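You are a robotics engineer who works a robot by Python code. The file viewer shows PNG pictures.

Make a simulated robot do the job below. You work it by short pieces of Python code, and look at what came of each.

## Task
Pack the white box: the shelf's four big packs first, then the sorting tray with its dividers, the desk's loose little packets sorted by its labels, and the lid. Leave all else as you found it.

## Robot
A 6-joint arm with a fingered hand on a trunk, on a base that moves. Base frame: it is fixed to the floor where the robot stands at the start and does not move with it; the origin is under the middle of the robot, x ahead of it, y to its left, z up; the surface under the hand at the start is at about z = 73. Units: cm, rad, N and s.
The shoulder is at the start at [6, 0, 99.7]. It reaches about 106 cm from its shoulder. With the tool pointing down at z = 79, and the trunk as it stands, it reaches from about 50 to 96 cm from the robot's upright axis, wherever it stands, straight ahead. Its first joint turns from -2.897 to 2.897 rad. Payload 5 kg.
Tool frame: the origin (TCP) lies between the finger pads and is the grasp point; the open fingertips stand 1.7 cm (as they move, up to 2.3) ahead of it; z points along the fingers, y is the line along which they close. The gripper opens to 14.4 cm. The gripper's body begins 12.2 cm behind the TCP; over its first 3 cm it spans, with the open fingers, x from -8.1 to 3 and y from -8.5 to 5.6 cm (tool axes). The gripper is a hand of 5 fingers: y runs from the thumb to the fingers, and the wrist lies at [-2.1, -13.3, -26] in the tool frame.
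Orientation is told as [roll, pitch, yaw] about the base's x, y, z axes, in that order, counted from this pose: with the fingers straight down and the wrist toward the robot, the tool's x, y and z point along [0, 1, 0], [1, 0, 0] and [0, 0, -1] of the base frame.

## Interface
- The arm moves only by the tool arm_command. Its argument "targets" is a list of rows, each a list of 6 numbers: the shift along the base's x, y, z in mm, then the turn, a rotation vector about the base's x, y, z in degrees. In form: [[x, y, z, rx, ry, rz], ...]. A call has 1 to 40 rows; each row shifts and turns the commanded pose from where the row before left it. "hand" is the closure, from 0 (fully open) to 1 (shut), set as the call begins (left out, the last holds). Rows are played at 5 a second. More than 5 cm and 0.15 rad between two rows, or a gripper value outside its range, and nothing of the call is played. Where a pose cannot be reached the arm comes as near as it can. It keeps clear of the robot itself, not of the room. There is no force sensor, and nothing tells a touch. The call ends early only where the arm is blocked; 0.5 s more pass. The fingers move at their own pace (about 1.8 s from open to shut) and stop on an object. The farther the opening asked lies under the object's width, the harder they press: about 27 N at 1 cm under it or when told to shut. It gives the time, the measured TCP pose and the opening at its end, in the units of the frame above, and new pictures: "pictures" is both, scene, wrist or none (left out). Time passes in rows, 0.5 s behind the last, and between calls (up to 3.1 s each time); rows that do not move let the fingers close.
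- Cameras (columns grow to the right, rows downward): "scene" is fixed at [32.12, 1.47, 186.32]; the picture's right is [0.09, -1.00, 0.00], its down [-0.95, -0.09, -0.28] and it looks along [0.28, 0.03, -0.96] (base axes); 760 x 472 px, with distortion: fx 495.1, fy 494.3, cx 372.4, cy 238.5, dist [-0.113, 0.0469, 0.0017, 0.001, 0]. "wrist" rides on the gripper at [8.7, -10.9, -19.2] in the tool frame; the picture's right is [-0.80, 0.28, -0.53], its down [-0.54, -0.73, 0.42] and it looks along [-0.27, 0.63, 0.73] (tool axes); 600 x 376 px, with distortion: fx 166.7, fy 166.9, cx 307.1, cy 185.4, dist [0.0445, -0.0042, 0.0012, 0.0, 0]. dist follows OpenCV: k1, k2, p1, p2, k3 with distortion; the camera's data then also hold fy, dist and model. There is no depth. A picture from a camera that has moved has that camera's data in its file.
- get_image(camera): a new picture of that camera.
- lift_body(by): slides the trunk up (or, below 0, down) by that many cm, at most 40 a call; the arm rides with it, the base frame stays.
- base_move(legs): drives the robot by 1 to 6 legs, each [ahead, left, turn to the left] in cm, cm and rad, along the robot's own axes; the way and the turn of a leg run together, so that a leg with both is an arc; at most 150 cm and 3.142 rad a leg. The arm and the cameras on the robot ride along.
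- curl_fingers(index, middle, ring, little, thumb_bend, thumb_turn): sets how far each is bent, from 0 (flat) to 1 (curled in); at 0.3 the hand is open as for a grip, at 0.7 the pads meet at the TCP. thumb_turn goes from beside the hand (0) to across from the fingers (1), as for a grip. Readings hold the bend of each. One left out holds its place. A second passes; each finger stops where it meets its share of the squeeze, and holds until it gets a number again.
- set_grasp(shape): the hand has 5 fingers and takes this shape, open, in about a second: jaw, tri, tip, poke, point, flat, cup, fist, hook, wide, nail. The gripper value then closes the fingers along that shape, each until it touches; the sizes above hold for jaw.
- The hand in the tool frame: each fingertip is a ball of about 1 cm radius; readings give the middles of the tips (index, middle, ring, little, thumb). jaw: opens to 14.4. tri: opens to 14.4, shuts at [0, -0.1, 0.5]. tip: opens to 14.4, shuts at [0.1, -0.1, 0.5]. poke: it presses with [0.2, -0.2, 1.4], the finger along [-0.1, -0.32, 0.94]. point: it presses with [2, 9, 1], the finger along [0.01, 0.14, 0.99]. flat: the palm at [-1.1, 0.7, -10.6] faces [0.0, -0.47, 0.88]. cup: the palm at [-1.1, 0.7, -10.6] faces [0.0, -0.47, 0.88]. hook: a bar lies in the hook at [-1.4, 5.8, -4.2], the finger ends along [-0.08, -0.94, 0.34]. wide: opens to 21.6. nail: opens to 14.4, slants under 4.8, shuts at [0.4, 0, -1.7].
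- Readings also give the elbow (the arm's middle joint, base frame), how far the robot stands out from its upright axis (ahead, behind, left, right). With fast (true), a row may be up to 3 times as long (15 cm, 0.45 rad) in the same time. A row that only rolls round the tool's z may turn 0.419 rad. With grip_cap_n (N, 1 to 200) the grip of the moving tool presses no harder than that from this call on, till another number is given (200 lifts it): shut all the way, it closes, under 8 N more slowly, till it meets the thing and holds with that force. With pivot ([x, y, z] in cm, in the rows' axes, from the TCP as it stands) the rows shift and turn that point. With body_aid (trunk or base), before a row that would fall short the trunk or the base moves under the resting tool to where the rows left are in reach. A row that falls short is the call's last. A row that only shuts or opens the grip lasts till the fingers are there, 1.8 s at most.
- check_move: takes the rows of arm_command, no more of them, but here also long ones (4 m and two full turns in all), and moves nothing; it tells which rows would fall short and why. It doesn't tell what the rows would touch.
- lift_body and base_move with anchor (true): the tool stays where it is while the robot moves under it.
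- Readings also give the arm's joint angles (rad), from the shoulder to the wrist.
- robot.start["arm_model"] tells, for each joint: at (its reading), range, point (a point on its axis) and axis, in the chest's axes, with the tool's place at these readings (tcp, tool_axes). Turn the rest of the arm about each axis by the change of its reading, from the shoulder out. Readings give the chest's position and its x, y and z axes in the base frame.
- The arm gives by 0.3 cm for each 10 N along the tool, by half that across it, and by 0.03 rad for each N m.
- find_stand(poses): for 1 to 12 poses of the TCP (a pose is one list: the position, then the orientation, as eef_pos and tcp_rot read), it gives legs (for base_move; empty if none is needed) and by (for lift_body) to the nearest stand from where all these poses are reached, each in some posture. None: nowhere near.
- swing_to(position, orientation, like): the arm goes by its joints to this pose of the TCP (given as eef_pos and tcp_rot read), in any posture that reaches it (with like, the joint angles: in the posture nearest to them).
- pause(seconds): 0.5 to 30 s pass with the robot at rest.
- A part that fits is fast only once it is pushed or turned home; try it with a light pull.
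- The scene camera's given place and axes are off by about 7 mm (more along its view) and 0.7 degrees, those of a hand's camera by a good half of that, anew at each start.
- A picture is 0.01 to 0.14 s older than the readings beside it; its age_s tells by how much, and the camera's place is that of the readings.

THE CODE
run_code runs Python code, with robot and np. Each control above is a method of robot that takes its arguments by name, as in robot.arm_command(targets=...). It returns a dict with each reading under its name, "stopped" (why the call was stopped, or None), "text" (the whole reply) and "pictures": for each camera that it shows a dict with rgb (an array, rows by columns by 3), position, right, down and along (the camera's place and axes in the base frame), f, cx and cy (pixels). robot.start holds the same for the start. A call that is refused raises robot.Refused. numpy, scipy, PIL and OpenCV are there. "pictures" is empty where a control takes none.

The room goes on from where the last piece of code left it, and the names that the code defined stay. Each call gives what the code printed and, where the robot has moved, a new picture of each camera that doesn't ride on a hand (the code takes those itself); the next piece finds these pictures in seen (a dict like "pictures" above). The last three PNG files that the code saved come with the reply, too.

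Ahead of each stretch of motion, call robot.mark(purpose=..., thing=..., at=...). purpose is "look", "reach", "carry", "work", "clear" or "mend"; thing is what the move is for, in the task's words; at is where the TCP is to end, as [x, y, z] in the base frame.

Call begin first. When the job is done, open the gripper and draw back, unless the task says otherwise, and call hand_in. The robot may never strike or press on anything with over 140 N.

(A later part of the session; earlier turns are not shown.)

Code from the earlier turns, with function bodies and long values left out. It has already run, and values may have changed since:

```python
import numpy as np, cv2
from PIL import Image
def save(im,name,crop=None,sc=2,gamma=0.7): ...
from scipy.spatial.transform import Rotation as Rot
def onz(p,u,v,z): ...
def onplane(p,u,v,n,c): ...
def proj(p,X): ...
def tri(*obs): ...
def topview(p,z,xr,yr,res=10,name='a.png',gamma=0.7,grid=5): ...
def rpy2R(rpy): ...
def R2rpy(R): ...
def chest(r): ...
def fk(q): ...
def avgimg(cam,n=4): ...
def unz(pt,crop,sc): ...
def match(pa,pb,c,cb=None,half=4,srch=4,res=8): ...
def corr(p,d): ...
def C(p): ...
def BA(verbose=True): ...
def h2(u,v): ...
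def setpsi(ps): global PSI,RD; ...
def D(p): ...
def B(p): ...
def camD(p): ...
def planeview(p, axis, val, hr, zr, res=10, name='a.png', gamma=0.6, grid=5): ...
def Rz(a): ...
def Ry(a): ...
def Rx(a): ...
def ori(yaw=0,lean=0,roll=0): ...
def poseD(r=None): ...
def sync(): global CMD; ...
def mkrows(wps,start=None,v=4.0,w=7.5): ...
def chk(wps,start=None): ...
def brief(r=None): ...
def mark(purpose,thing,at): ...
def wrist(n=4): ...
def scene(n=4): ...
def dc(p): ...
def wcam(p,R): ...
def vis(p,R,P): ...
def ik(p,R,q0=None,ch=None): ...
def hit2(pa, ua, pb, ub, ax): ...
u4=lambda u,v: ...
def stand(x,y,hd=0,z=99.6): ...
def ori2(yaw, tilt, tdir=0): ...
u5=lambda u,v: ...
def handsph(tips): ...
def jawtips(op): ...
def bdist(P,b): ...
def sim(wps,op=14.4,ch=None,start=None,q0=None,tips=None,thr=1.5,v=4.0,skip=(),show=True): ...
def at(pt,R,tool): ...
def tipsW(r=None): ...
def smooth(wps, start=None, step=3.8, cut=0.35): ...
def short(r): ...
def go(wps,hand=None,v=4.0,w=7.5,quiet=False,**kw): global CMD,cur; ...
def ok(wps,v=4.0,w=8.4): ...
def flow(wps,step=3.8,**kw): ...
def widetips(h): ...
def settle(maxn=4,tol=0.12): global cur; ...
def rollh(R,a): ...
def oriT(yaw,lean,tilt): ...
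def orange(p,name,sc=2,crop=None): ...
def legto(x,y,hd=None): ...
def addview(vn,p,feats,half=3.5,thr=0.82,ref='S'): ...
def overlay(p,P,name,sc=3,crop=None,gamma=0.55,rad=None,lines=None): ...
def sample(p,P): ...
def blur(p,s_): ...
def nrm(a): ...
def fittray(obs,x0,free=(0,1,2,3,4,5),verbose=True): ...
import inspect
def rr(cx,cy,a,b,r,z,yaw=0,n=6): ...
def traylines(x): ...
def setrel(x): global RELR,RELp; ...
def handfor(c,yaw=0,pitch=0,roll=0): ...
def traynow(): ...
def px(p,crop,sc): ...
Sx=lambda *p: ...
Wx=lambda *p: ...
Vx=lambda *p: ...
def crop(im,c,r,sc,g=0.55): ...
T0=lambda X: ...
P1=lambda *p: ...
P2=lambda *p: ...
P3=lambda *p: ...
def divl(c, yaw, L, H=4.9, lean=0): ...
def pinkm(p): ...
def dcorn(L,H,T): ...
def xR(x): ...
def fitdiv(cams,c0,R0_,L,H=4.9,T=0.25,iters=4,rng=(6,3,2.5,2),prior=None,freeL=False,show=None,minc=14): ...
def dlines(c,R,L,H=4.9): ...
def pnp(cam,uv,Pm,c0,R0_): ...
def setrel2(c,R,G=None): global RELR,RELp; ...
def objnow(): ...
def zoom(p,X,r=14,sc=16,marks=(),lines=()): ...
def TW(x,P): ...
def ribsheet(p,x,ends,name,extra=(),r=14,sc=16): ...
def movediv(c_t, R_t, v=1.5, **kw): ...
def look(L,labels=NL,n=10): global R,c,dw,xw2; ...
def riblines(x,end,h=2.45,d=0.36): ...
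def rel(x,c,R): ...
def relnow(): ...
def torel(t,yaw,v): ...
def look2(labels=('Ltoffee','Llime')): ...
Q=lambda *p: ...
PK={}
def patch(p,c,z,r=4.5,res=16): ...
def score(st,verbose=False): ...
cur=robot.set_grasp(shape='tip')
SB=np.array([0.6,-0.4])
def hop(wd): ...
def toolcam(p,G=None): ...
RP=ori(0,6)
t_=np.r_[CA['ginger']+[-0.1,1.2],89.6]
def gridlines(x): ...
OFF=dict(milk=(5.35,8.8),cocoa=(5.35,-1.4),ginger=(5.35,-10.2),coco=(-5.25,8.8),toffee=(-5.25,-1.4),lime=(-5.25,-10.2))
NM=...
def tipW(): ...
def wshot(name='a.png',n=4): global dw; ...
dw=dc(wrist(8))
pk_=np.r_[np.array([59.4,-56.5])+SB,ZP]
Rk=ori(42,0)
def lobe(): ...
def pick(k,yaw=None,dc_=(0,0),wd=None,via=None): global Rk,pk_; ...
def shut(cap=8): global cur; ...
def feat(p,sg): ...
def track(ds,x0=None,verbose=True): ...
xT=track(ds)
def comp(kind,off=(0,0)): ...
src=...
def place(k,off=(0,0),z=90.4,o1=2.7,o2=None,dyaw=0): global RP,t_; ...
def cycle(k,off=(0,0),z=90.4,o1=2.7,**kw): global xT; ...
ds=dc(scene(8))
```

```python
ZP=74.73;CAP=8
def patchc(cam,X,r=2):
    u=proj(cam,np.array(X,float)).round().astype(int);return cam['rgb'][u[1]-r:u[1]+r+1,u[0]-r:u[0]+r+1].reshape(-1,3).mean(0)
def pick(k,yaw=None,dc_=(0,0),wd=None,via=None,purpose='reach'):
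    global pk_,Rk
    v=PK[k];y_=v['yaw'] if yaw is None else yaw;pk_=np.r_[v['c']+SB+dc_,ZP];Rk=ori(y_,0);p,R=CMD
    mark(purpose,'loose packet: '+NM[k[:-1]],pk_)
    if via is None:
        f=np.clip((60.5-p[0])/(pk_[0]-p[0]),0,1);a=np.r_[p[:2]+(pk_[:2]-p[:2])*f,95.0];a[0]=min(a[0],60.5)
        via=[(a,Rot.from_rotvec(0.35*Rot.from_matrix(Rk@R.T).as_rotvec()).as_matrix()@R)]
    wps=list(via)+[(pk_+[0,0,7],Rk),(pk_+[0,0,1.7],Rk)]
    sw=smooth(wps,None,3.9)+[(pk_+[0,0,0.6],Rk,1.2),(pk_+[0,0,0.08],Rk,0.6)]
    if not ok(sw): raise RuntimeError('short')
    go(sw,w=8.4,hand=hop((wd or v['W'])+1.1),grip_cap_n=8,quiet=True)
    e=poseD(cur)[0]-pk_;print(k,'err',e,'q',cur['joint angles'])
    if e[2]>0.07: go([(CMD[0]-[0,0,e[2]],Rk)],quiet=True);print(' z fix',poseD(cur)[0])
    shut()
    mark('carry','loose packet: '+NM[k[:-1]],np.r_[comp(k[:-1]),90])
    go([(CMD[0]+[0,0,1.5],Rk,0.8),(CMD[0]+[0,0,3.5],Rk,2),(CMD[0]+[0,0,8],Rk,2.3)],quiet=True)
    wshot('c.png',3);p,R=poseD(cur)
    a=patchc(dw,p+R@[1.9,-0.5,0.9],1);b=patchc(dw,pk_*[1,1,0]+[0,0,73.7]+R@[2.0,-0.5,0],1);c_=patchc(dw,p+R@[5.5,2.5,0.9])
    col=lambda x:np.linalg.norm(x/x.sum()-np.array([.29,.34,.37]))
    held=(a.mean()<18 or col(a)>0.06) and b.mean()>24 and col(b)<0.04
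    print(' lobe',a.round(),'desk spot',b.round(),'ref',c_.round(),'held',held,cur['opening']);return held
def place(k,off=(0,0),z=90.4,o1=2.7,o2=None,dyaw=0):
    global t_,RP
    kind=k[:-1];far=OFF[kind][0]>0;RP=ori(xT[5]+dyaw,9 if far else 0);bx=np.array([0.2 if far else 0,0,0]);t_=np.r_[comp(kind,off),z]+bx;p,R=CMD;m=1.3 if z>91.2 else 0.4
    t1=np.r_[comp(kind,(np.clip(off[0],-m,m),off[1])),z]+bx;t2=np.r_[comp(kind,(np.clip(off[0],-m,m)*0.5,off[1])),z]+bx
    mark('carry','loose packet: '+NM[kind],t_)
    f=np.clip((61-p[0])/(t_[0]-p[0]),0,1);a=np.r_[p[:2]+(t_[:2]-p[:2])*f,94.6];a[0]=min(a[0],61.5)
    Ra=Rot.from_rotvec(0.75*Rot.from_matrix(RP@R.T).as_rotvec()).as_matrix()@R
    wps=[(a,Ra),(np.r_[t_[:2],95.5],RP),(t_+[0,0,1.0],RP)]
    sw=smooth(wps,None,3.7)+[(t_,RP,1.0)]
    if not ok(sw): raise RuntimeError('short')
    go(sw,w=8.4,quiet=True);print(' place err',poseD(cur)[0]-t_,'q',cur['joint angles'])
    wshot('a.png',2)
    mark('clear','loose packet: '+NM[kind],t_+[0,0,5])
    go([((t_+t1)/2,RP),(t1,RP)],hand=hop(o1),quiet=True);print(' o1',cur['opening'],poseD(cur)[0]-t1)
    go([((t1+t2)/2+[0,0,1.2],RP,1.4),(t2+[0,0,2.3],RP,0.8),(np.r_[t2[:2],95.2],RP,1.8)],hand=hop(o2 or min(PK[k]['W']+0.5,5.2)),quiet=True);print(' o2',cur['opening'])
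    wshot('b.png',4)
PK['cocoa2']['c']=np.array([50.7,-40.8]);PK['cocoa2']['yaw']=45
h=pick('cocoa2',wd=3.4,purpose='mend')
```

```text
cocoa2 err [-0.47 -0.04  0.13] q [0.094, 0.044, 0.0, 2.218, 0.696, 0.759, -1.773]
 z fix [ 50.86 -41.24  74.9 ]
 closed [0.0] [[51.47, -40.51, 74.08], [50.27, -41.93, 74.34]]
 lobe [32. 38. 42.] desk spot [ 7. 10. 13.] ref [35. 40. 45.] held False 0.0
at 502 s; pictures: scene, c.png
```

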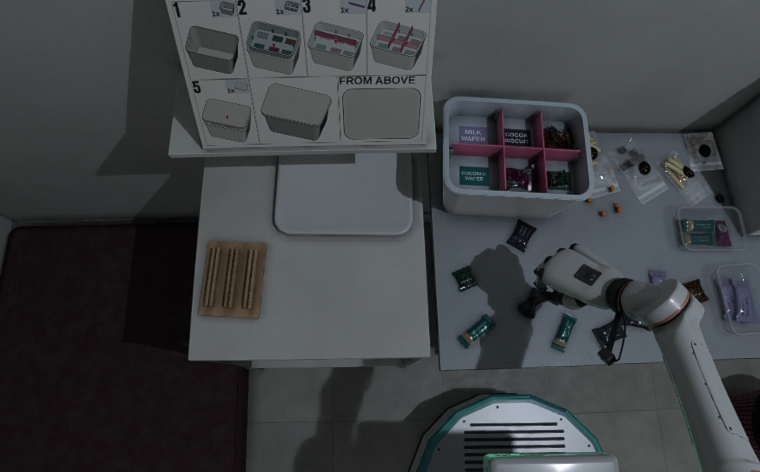

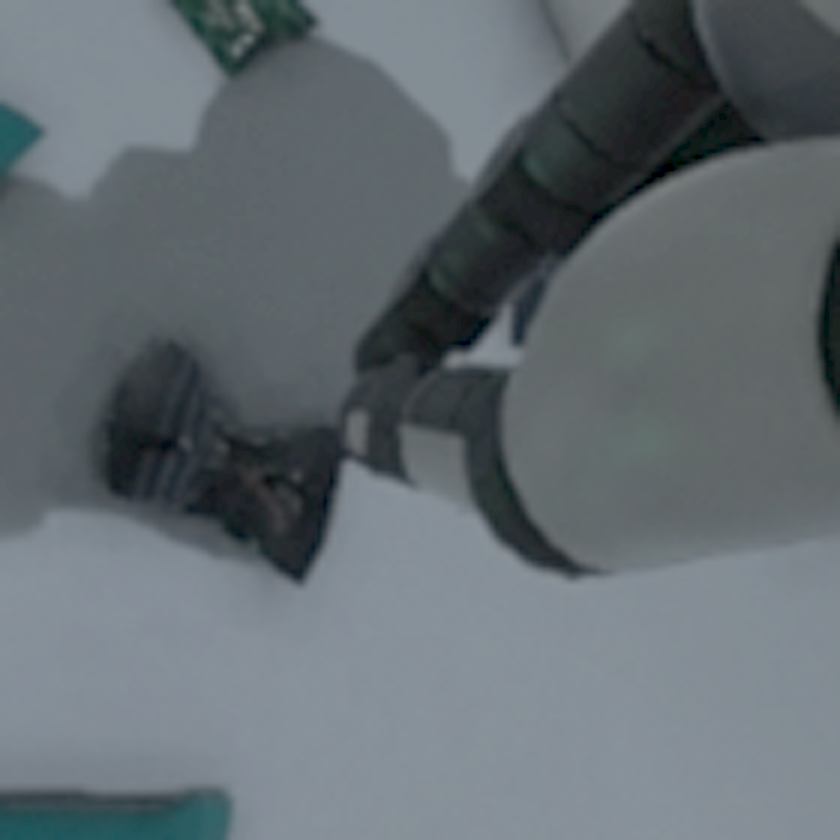

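```python
mark('mend','loose packet: cocoa biscuit',(51.3,-41.2,73))
cur=robot.set_grasp(shape='nail');print(cur['fingertips'],cur['opening'])
go([(CMD[0]+[0,0,-3.5],Rk,0.7)],hand=hop(4.2));print(cur['fingertips'],cur['opening'],tipW())
wshot('a.png',6);overlay(dw,tipsW()[[0,4]],'a.png',6,(240,160,380,300),gamma=0.5,rad=1)
ds=dc(scene(8))
a=topview(dw,73.7,(43,59),(-50,-32),40,None,0.5,grid=2);b=topview(ds,73.7,(43,59),(-50,-32),40,None,0.5,grid=2)
Image.fromarray(np.hstack([a,b])).save('b.png')
```

```text
[[-0.04, 7.73, 0.56], [-1.28, -0.47, -7.0], [-3.59, -0.82, -8.19], [-5.12, -1.13, -9.4], [-0.02, -7.92, 0.4]] 13.47
t 504.6 tcp [ 51.03 -41.31  79.14] err [-0.27 -0.11 -0.04] rot err [-0.2   0.28 -0.11] open 4.82 q [0.093, -0.019, 0.0, 2.164, 0.56, 0.85, -1.656] trunk [-29.9, 29.1]  
[[0.21, 3.14, -1.68], [-1.3, -0.49, -6.72], [-3.57, -1.0, -7.81], [-5.21, -1.15, -8.77], [0.03, -3.72, -1.28]] 4.82 [[53.12, -38.94, 80.8], [48.38, -43.91, 80.44]]
at 505 s; pictures: scene, a.png, b.png
```

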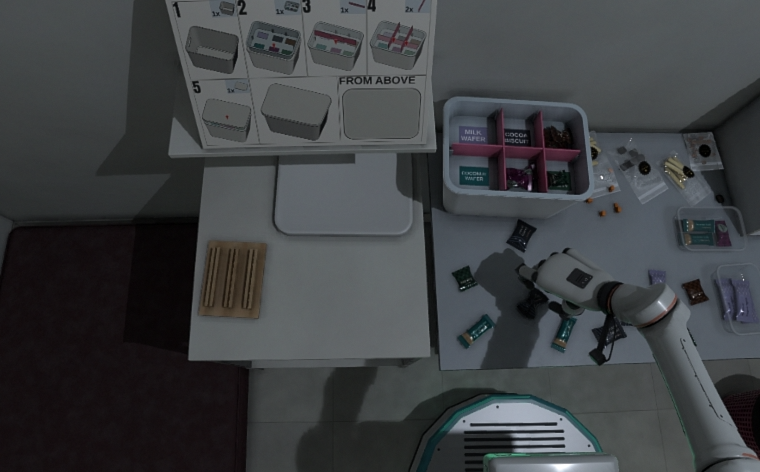

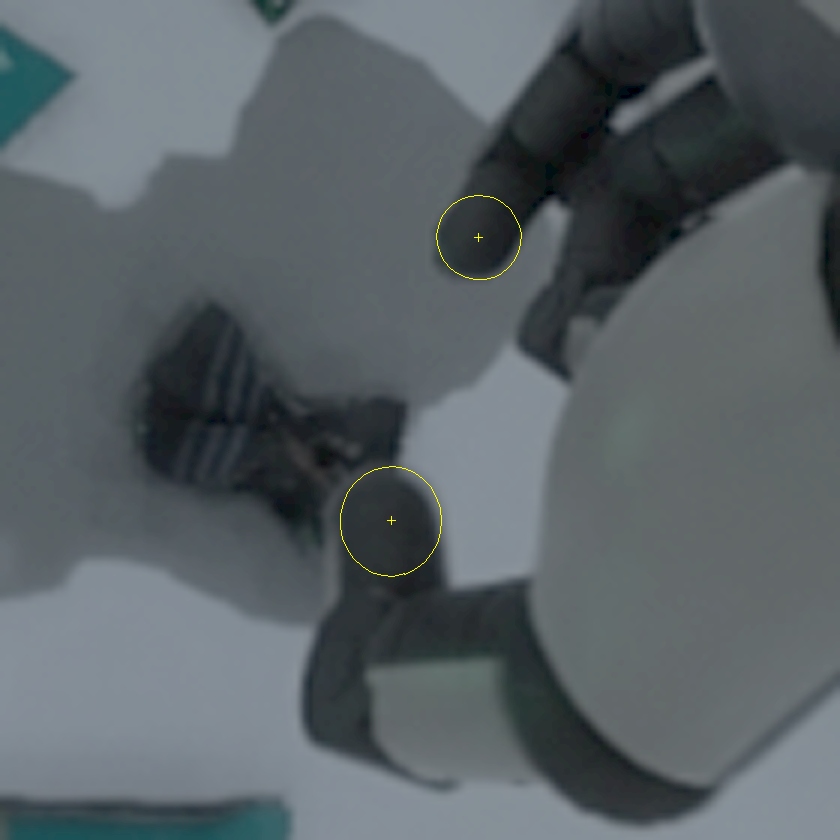

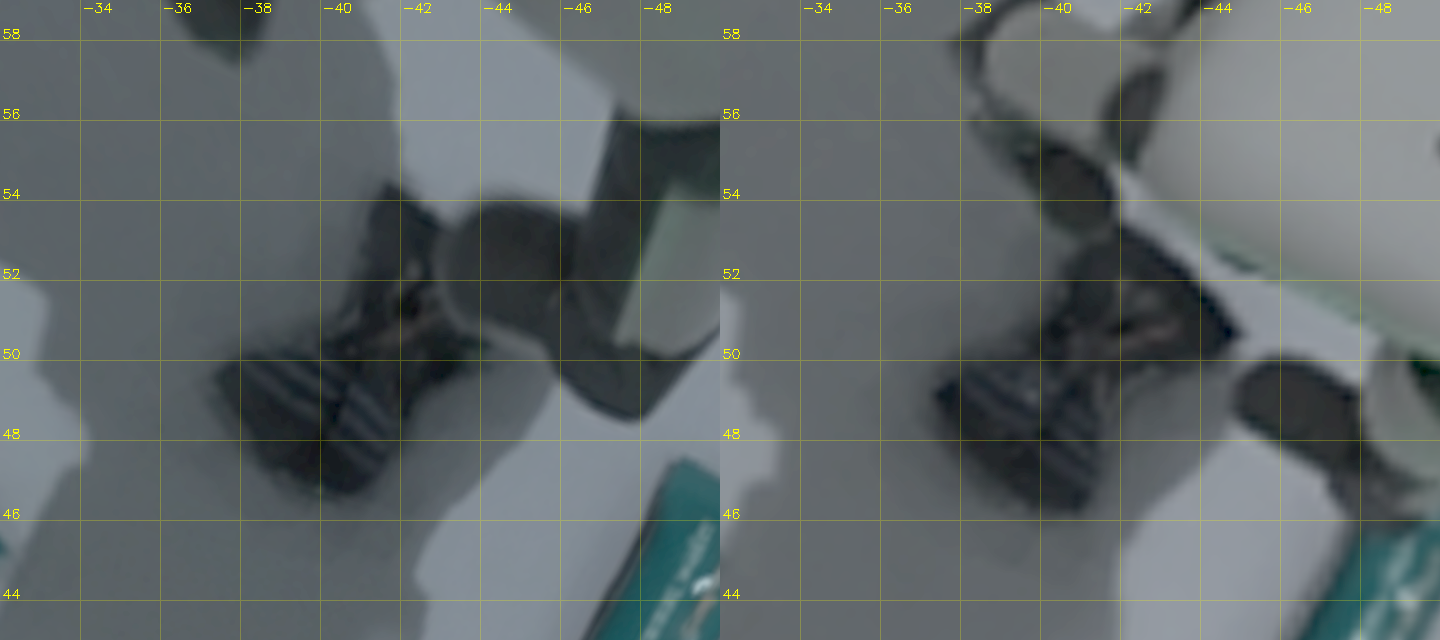

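```python
c_=np.array([50.1,-40.9])+SB
def nailpose(c_,ztip):
    f=np.array(cur['fingertips'])[[0,4]];m=f.mean(0);m[2]=f[:,2].max();return at(np.r_[c_,ztip],Rk,m)[0]-(poseD(cur)[0]-CMD[0])*[1,1,0]
go([(nailpose(c_,75.2),Rk,2.0)]);print(cur['fingertips'][0],cur['fingertips'][4],cur['opening'],tipW())
go([(nailpose(c_,74.05),Rk,0.6)]);print(cur['fingertips'][0],cur['fingertips'][4],cur['opening'],tipW())
wshot('a.png',3)
go([(None,None)]*4,hand=1.0,grip_cap_n=5);print(cur['fingertips'][0],cur['fingertips'][4],cur['opening'],tipW())
wshot('b.png',3)
```

```text
t 506.0 tcp [ 50.68 -41.17  73.91] err [-0.57 -0.11 -0.01] rot err [-0.28  0.2  -0.11] open 4.16 q [0.093, 0.056, 0.0, 2.227, 0.717, 0.742, -1.789] trunk [-29.9, 29.1]  
[0.24, 3.08, -1.7] [0.16, -3.22, -1.69] 4.16 [[52.7, -38.82, 75.59], [48.3, -43.32, 75.62]]
t 506.9 tcp [ 51.   -41.3   72.43] err [-0.46 -0.01  0.07] rot err [-0.16  0.24 -0.22] open 4.19 q [0.096, 0.091, 0.0, 2.232, 0.773, 0.716, -1.841] trunk [-29.9, 29.1]  
[0.19, 3.14, -1.67] [0.16, -3.22, -1.69] 4.19 [[53.1, -38.95, 74.08], [48.61, -43.45, 74.14]]
t 509.2 tcp [ 51.07 -41.32  72.61] err [-0.39 -0.03  0.25] rot err [-0.16  0.24 -0.22] open 0.01 q [0.096, 0.089, 0.0, 2.231, 0.77, 0.717, -1.838] trunk [-29.9, 29.1]  
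[0.59, 0.92, -1.51] [0.29, -1.32, -1.64] 0.01 [[51.31, -40.25, 74.12], [49.94, -42.04, 74.26]]
at 509 s; pictures: scene, a.png, b.png
```

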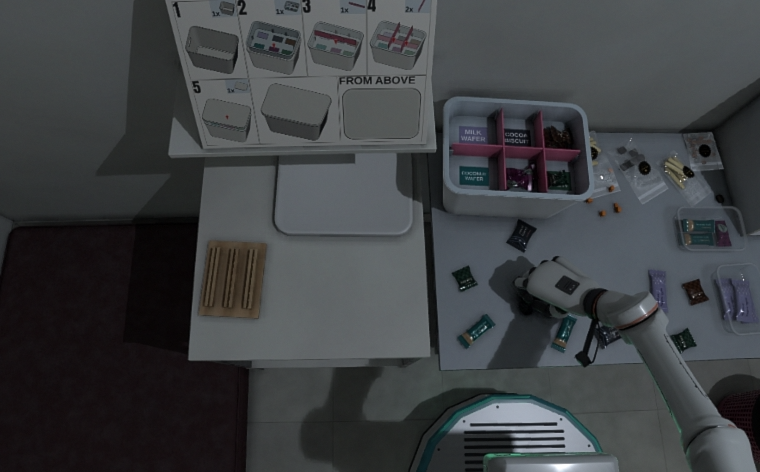

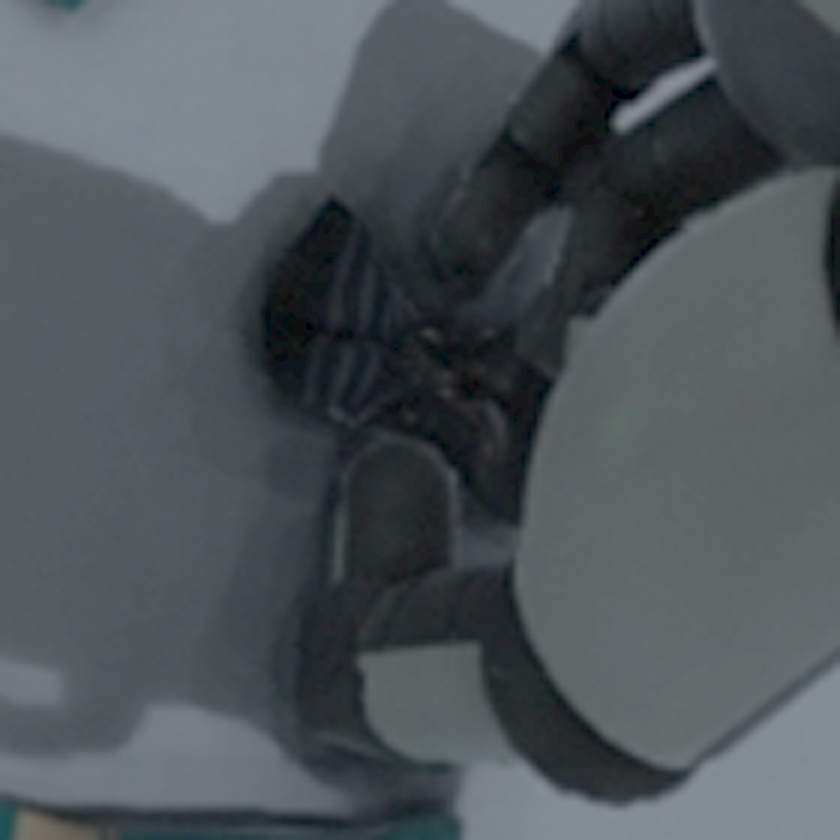

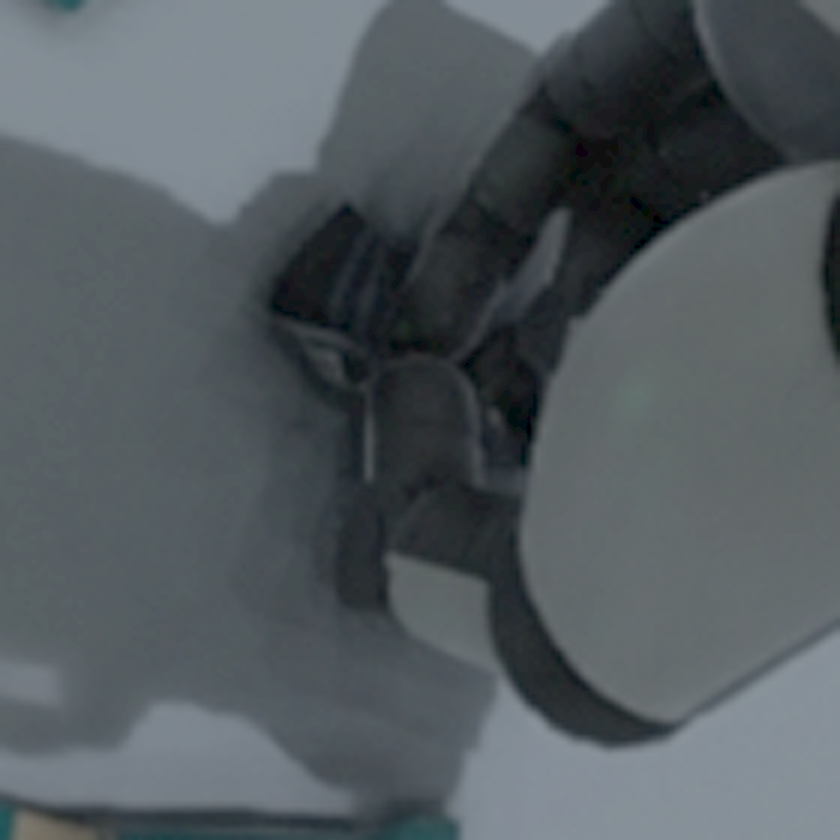

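```python
mark('carry','loose packet: cocoa biscuit',np.r_[comp('cocoa'),90])
go([(CMD[0]+[0,0,2.4],Rk,0.8),(CMD[0]+[0,0,8],Rk,2.0)],grip_cap_n=8);print(cur['fingertips'][0],cur['fingertips'][4],cur['opening'])
wshot('c.png',4)
```

```text
t 511.0 tcp [ 50.89 -41.15  80.23] err [-0.58  0.14 -0.13] rot err [-0.32  0.16 -0.11] open 0.01 q [0.094, -0.04, 0.0, 2.157, 0.534, 0.873, -1.637] trunk [-29.9, 29.1]  
[0.59, 0.92, -1.51] [0.37, -1.3, -1.72] 0.01
at 511 s; pictures: scene, c.png
```

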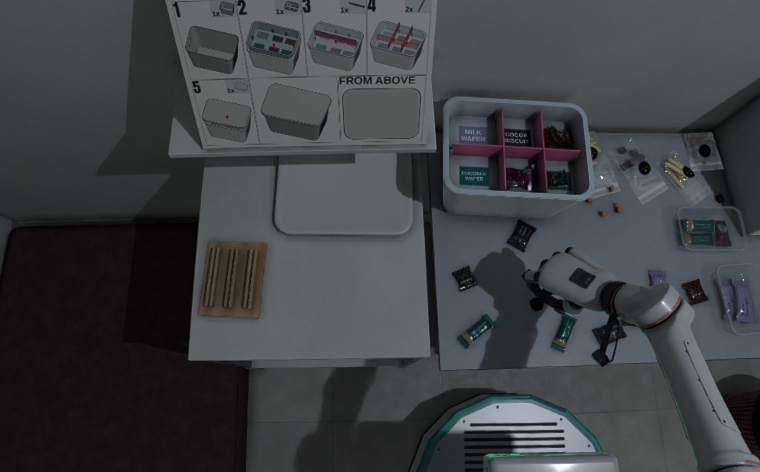

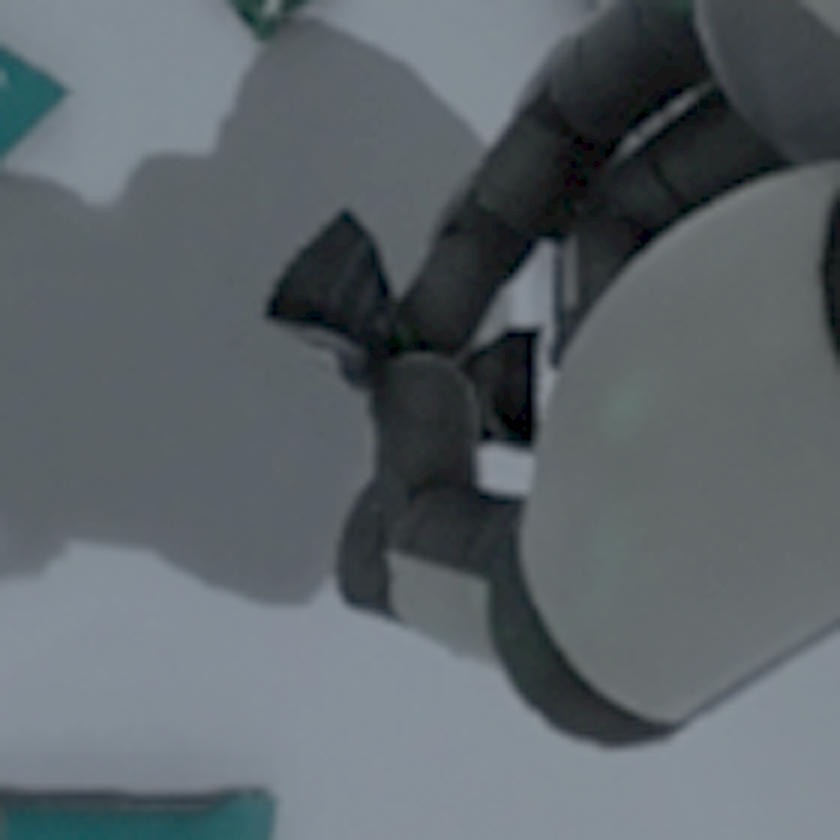

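```python
CMD=(CMD[0]+[-0.5,0,0],CMD[1])
NT=np.array([0.4,-0.15,-1.6])
def placeN(k,off=(0,0),z=92.6,o2=4.8,dyaw=0):
    global t_,RP
    kind=k[:-1];far=OFF[kind][0]>0;RP=ori(xT[5]+dyaw,5 if far else 0);t_=at(np.r_[comp(kind,off),z],RP,NT)[0];p,R=CMD
    mark('carry','loose packet: '+NM[kind],t_)
    f=np.clip((61-p[0])/(t_[0]-p[0]),0,1);a=np.r_[p[:2]+(t_[:2]-p[:2])*f,93.2];a[0]=min(a[0],61.5)
    Ra=Rot.from_rotvec(0.75*Rot.from_matrix(RP@R.T).as_rotvec()).as_matrix()@R
    wps=[(a,Ra),(np.r_[t_[:2]+[-1.5,0],93.6],RP),(t_+[0,0,0.7],RP)]
    sw=smooth(wps,None,3.7)+[(t_,RP,1.0)]
    print(' q4 at',[ik(*w_[:2])[0][3].round(2) for w_ in sw[-3:]])
    if not ok(sw) or min(ik(*w_[:2])[0][3] for w_ in sw[-3:])<0.35: raise RuntimeError('short')
    go(sw,w=8.4,quiet=True);print(' place err',poseD(cur)[0]-t_,'q',cur['joint angles'])
    wshot('a.png',2)
    mark('clear','loose packet: '+NM[kind],t_+[-1,0,2.5])
    go([(None,None)]*2,hand=hop(o2),quiet=True);print(' o',cur['opening'],poseD(cur)[0]-t_)
    go([(t_+[-1,0,2.5],RP,1.5)],quiet=True)
    wshot('b.png',4)
placeN('cocoa2',(2.3,0))
```

```text
q4 at [np.float64(0.73), np.float64(0.49), np.float64(0.53)]
 place err [ 0.11  0.07 -0.14] q [-0.134, 0.93, 0.0, 0.511, -0.454, 1.154, -0.105]
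 o 3.59 [-0.32  0.9   2.01]
at 520 s; pictures: scene, a.png, b.png
```

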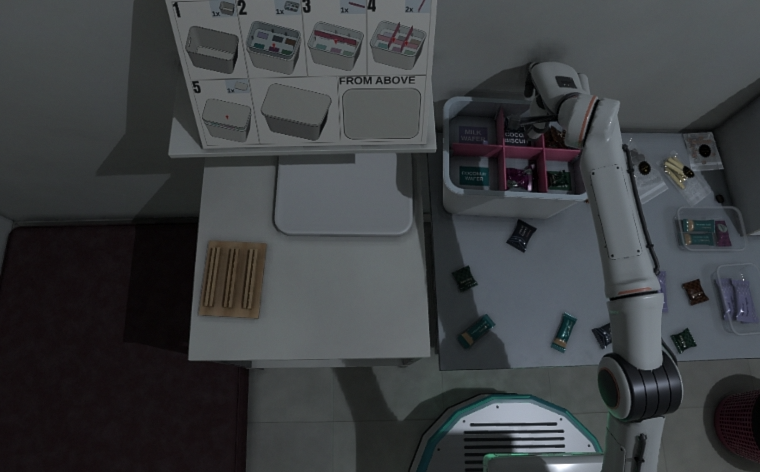

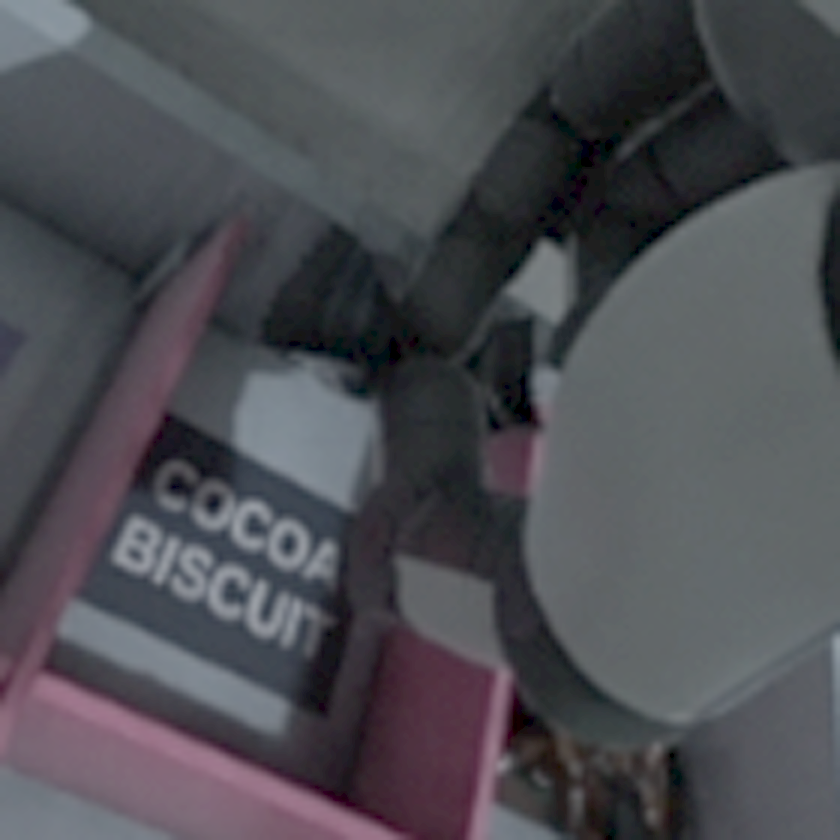

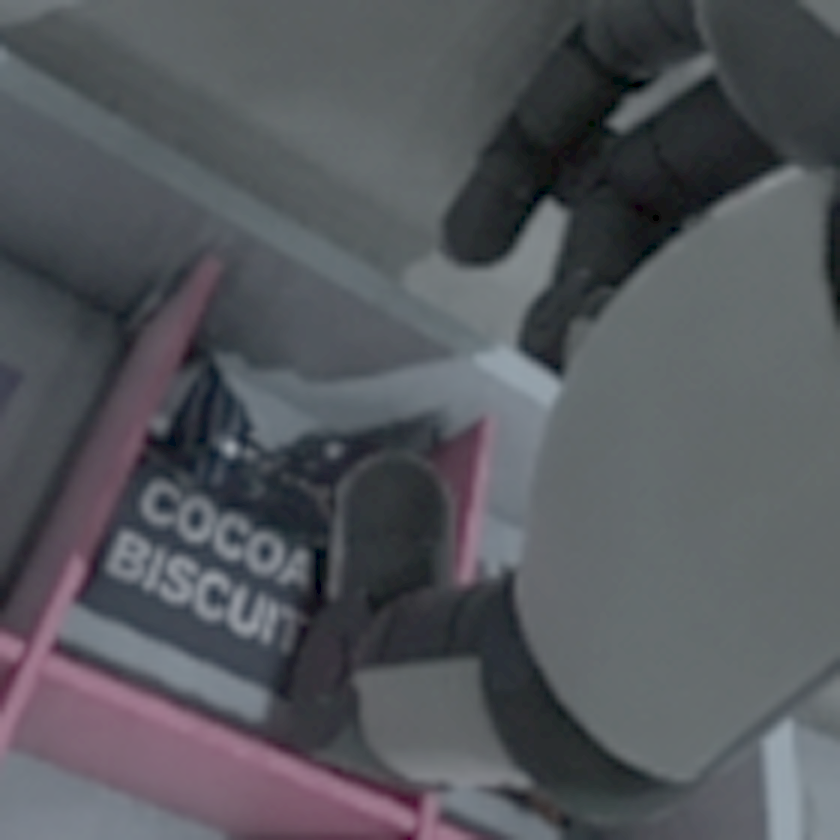

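```python
brief();print(cur['text']);print(tipW())
ds=dc(scene(6));x=track(ds)
overlay(ds,[],'a.png',6,(425,50,625,220),lines=traylines(x)[:1]+gridlines(x),gamma=0.65)
save(dw['rgb'],'b.png',None,2,0.55)
```

```text
t 520.4 tcp [ 88.68 -38.23  94.  ] err [0.02 0.42 0.48] rot err [ 1.16 -2.55 -0.33] open 4.49 q [-0.143, 0.806, 0.0, 0.674, -0.436, 1.051, -0.026] trunk [-29.9, 29.1]  
clock: 520.4
eef_pos: [92.44, -27.95, 94.0]
tcp_rot: [0.024, -0.13, 0.027]
opening: 4.49
shape: nail
bend: [0.65, 0.93, 0.95, 0.96, 0.48, 1.0]
fingertips: [[0.29, 3.65, -1.58], [-1.3, -0.62, -6.72], [-3.53, -1.06, -7.83], [-5.22, -1.1, -8.63], [0.2, -3.47, -1.78]]
joint angles: [-0.143, 0.806, 0.0, 0.674, -0.436, 1.051, -0.026]
elbow: [36.56, -40.06, 110.16]
joints allow a turn about the tool's z of: [0.349, -0.349]
trunk travel left (down, up): [-29.9, 29.1]
robot x, y, heading: [3.18, -46.99, 0.082]
stands out: [99.1, 31.9, 31.9, 31.9]
chest position: [2.99, -47.08, 88.75]
chest axes: [[0.9965, 0.0841, 0.0006], [-0.0841, 0.9965, -0.0009], [-0.0007, 0.0008, 1.0]]
[[92.1, -38.28, 96.05], [85.04, -37.76, 95.32]]
tray [ 81.07 -35.79  -5.65] med 0.76
at 520 s; pictures: a.png, b.png
```

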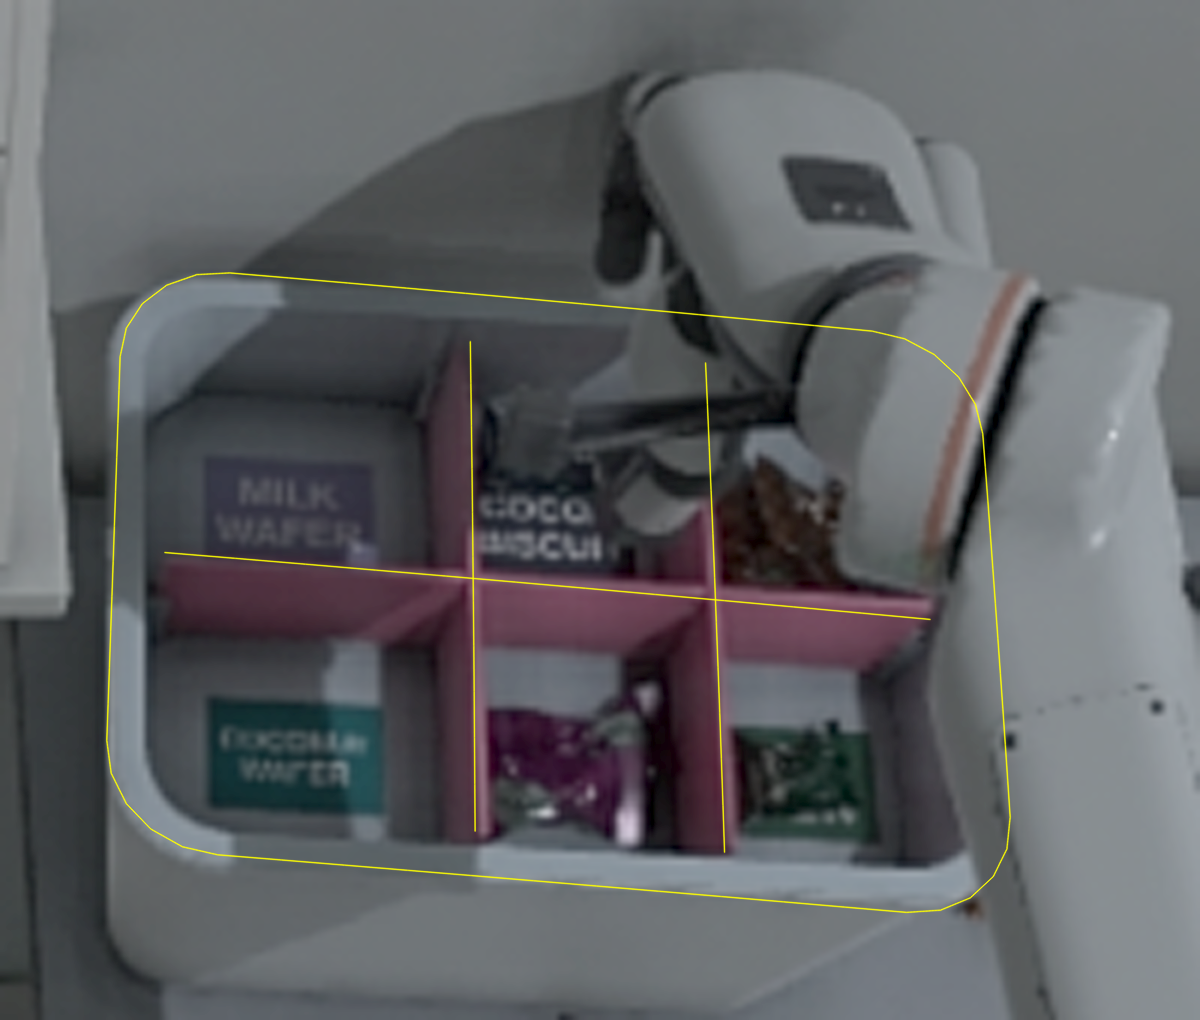

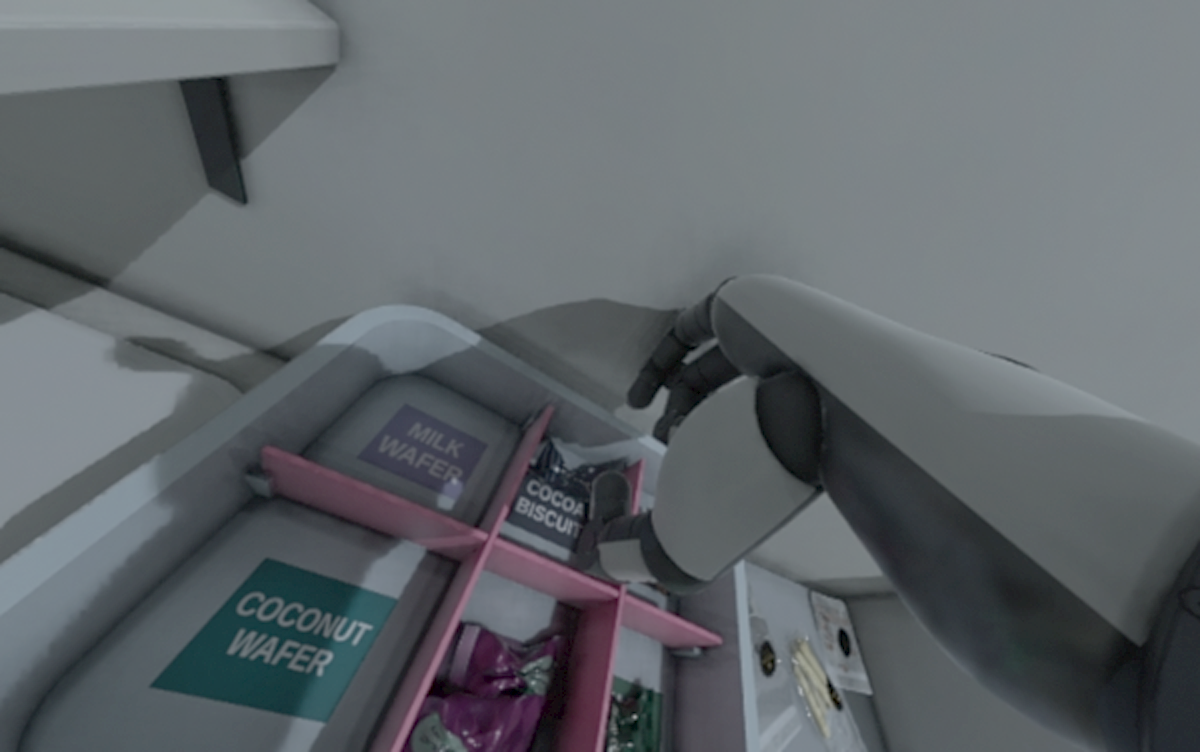

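```python
ZN=72.40   # TCP height with the nails on the desk
def pickN(k,close=None,yaw=None,dc_=(0,0),wd=None,via=None,purpose='reach'):
    global pk_,Rk,cur
    v=PK[k];y_=v['yaw'] if yaw is None else yaw;Rk=ori(y_,0);p,R=CMD
    pk_=at(np.r_[v['c']+SB+dc_,0],Rk,[0.2,-0.05,0])[0];pk_[2]=ZN
    mark(purpose,'loose packet: '+NM[k[:-1]],pk_)
    if via is None:
        f=np.clip((59.5-p[0])/(pk_[0]-p[0]),0,1);a=np.r_[p[:2]+(pk_[:2]-p[:2])*f,93.6];a[0]=min(a[0],59.5)
        via=[(a,Rot.from_rotvec(0.35*Rot.from_matrix(Rk@R.T).as_rotvec()).as_matrix()@R)]
    wps=list(via)+[(pk_+[0,0,7.5],Rk),(pk_+[0,0,1.8],Rk)]
    sw=smooth(wps,None,3.9)
    if not ok(sw+[(pk_,Rk)]): raise RuntimeError('short')
    go(sw,w=8.4,hand=hop(min(4.8,(wd or v['W'])+0.7)),grip_cap_n=8,quiet=True)
    e=poseD(cur)[0]-CMD[0];print(k,'err',e,'q',cur['joint angles'],'open',cur['opening'])
    go([(pk_-[e[0]*.7,e[1]*.7,0.05],Rk,0.7)],quiet=True);print(' down',poseD(cur)[0]-pk_,tipW());wshot('a.png',2)
    go([(None,None)]*4,hand=1.0 if close is None else hop(close),grip_cap_n=5,quiet=True);print(' closed',cur['opening'],tipW());wshot('b.png',2)
    mark('carry','loose packet: '+NM[k[:-1]],np.r_[comp(k[:-1]),91])
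    go([(CMD[0]+[0,0,2.4],Rk,0.8),(CMD[0]+[0,0,8],Rk,2.0)],quiet=True);print(' up',cur['opening'])
    wshot('c.png',3)
pickN('cocoa3',close=2.0)
```

```text
cocoa3 err [ 0.25 -0.22 -0.23] q [0.538, -0.066, 0.0, 2.363, 0.648, 0.351, -1.079] open 4.89
 down [0.02 0.09 0.05] [[49.55, -67.16, 74.19], [42.95, -65.65, 74.23]]
 closed 1.97 [[48.23, -66.57, 74.0], [44.43, -65.82, 74.26]]
 up 1.75
at 530 s; pictures: scene, a.png, b.png, c.png
```

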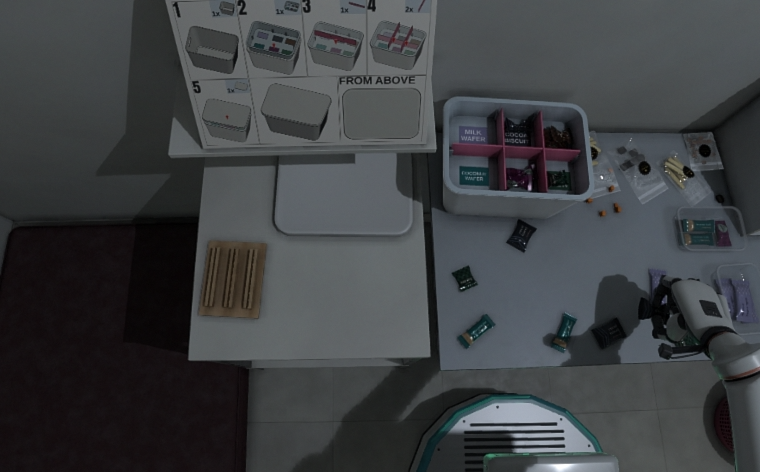

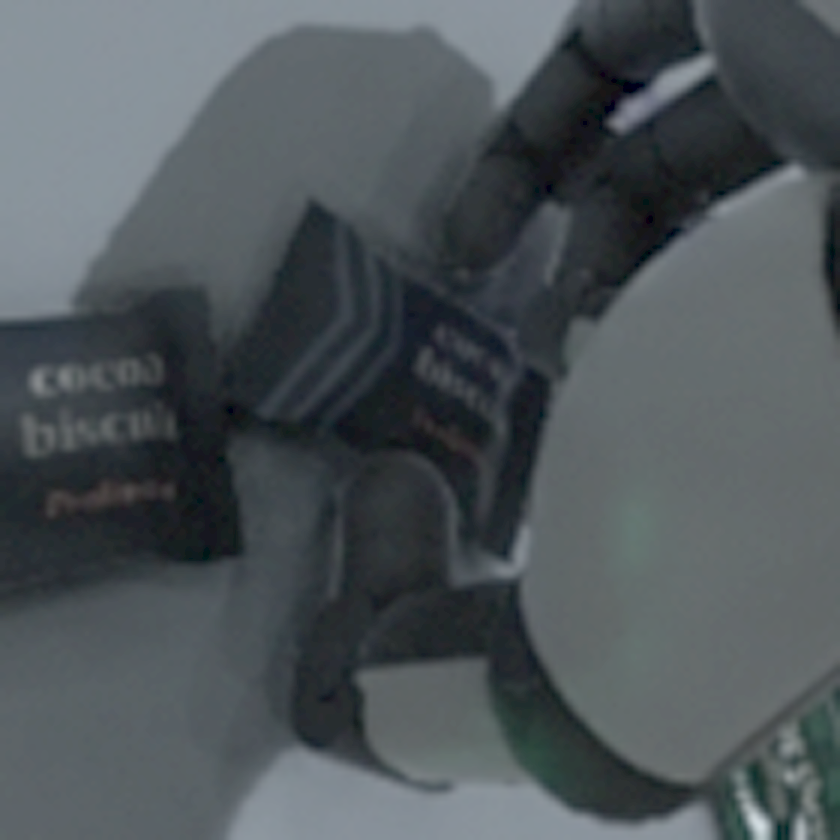

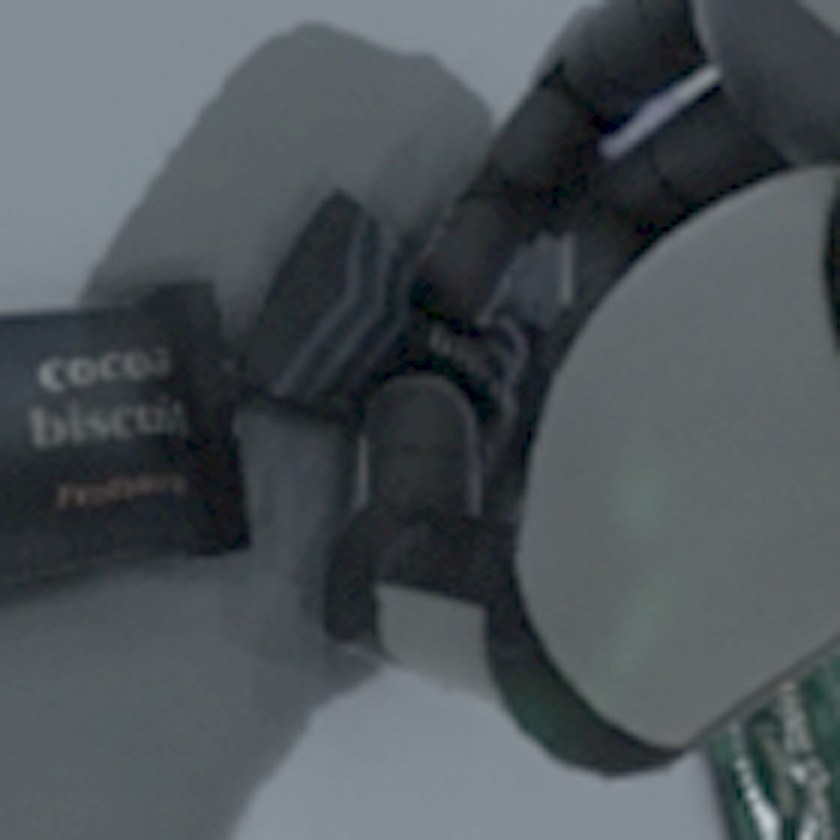

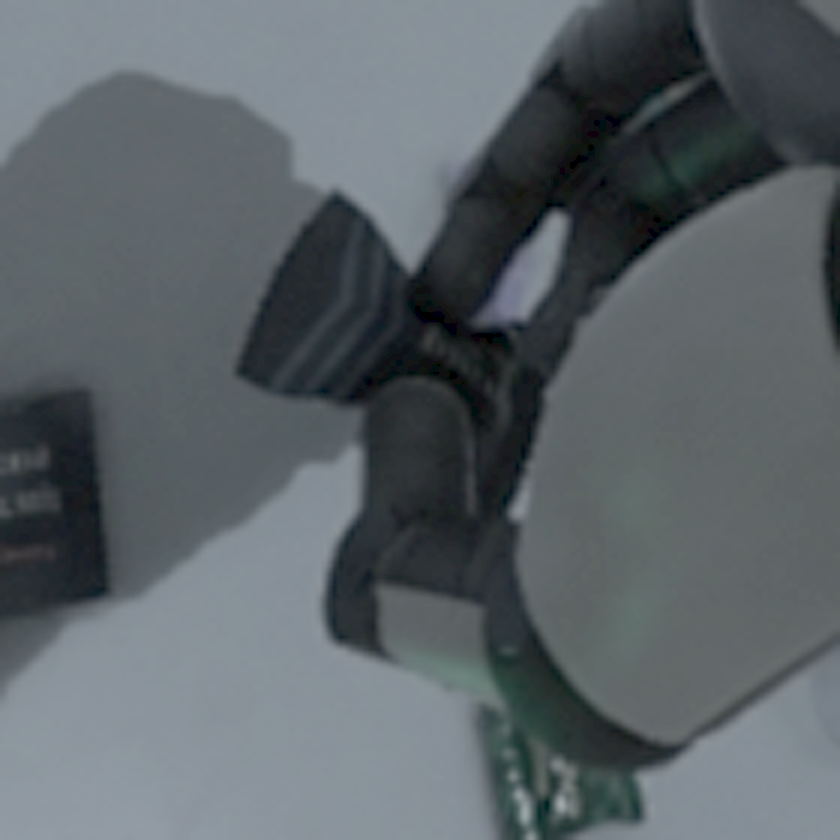

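```python
def placeN(k,off=(0,0),z=92.85,o2=4.8,dyaw=0,lean=None):
    global t_,RP
    kind=k[:-1];far=OFF[kind][0]>0;ln=(5 if far else 0) if lean is None else lean;RP=ori(xT[5]+dyaw,ln);t_=at(np.r_[comp(kind,off),z],RP,NT)[0];p,R=CMD
    assert (t_+RP@[0,8.6,-6.5])[0]<96.0,'wall'
    mark('carry','loose packet: '+NM[kind],t_)
    f=np.clip((60-p[0])/(t_[0]-p[0]),0,1);a=np.r_[p[:2]+(t_[:2]-p[:2])*f,93.2];a[0]=min(a[0],60.5)
    Ra=Rot.from_rotvec(0.75*Rot.from_matrix(RP@R.T).as_rotvec()).as_matrix()@R
    wps=[(a,Ra),(np.r_[t_[:2]+[-1.5,0],93.8],RP),(t_+[0,0,0.7],RP)]
    sw=smooth(wps,None,3.4)+[(t_,RP,1.0)]
    if not ok(sw) or min(ik(*w_[:2])[0][3] for w_ in sw[-3:])<0.35: raise RuntimeError('short')
    go(sw,w=8.4,quiet=True);print(' place err',poseD(cur)[0]-t_,'q',cur['joint angles'])
    wshot('a.png',2)
    mark('clear','loose packet: '+NM[kind],t_+[-1,0,2.3])
    go([(None,None)]*2,hand=hop(o2),quiet=True);print(' o',cur['opening'],poseD(cur)[0]-t_)
    go([(t_+[-1,0,2.3],RP,1.5)],quiet=True)
    wshot('b.png',4)
xT=track(dc(scene(3)))
placeN('cocoa3',(-2.1,0))
```

```text
tray [ 81.21 -35.89  -4.6 ] med 0.36
 place err [-0.05 -0.13 -0.16] q [-0.147, 0.677, 0.0, 0.937, -0.431, 0.953, 0.021]
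 o 4.53 [-0.04 -0.13 -0.16]
at 537 s; pictures: scene, a.png, b.png
```

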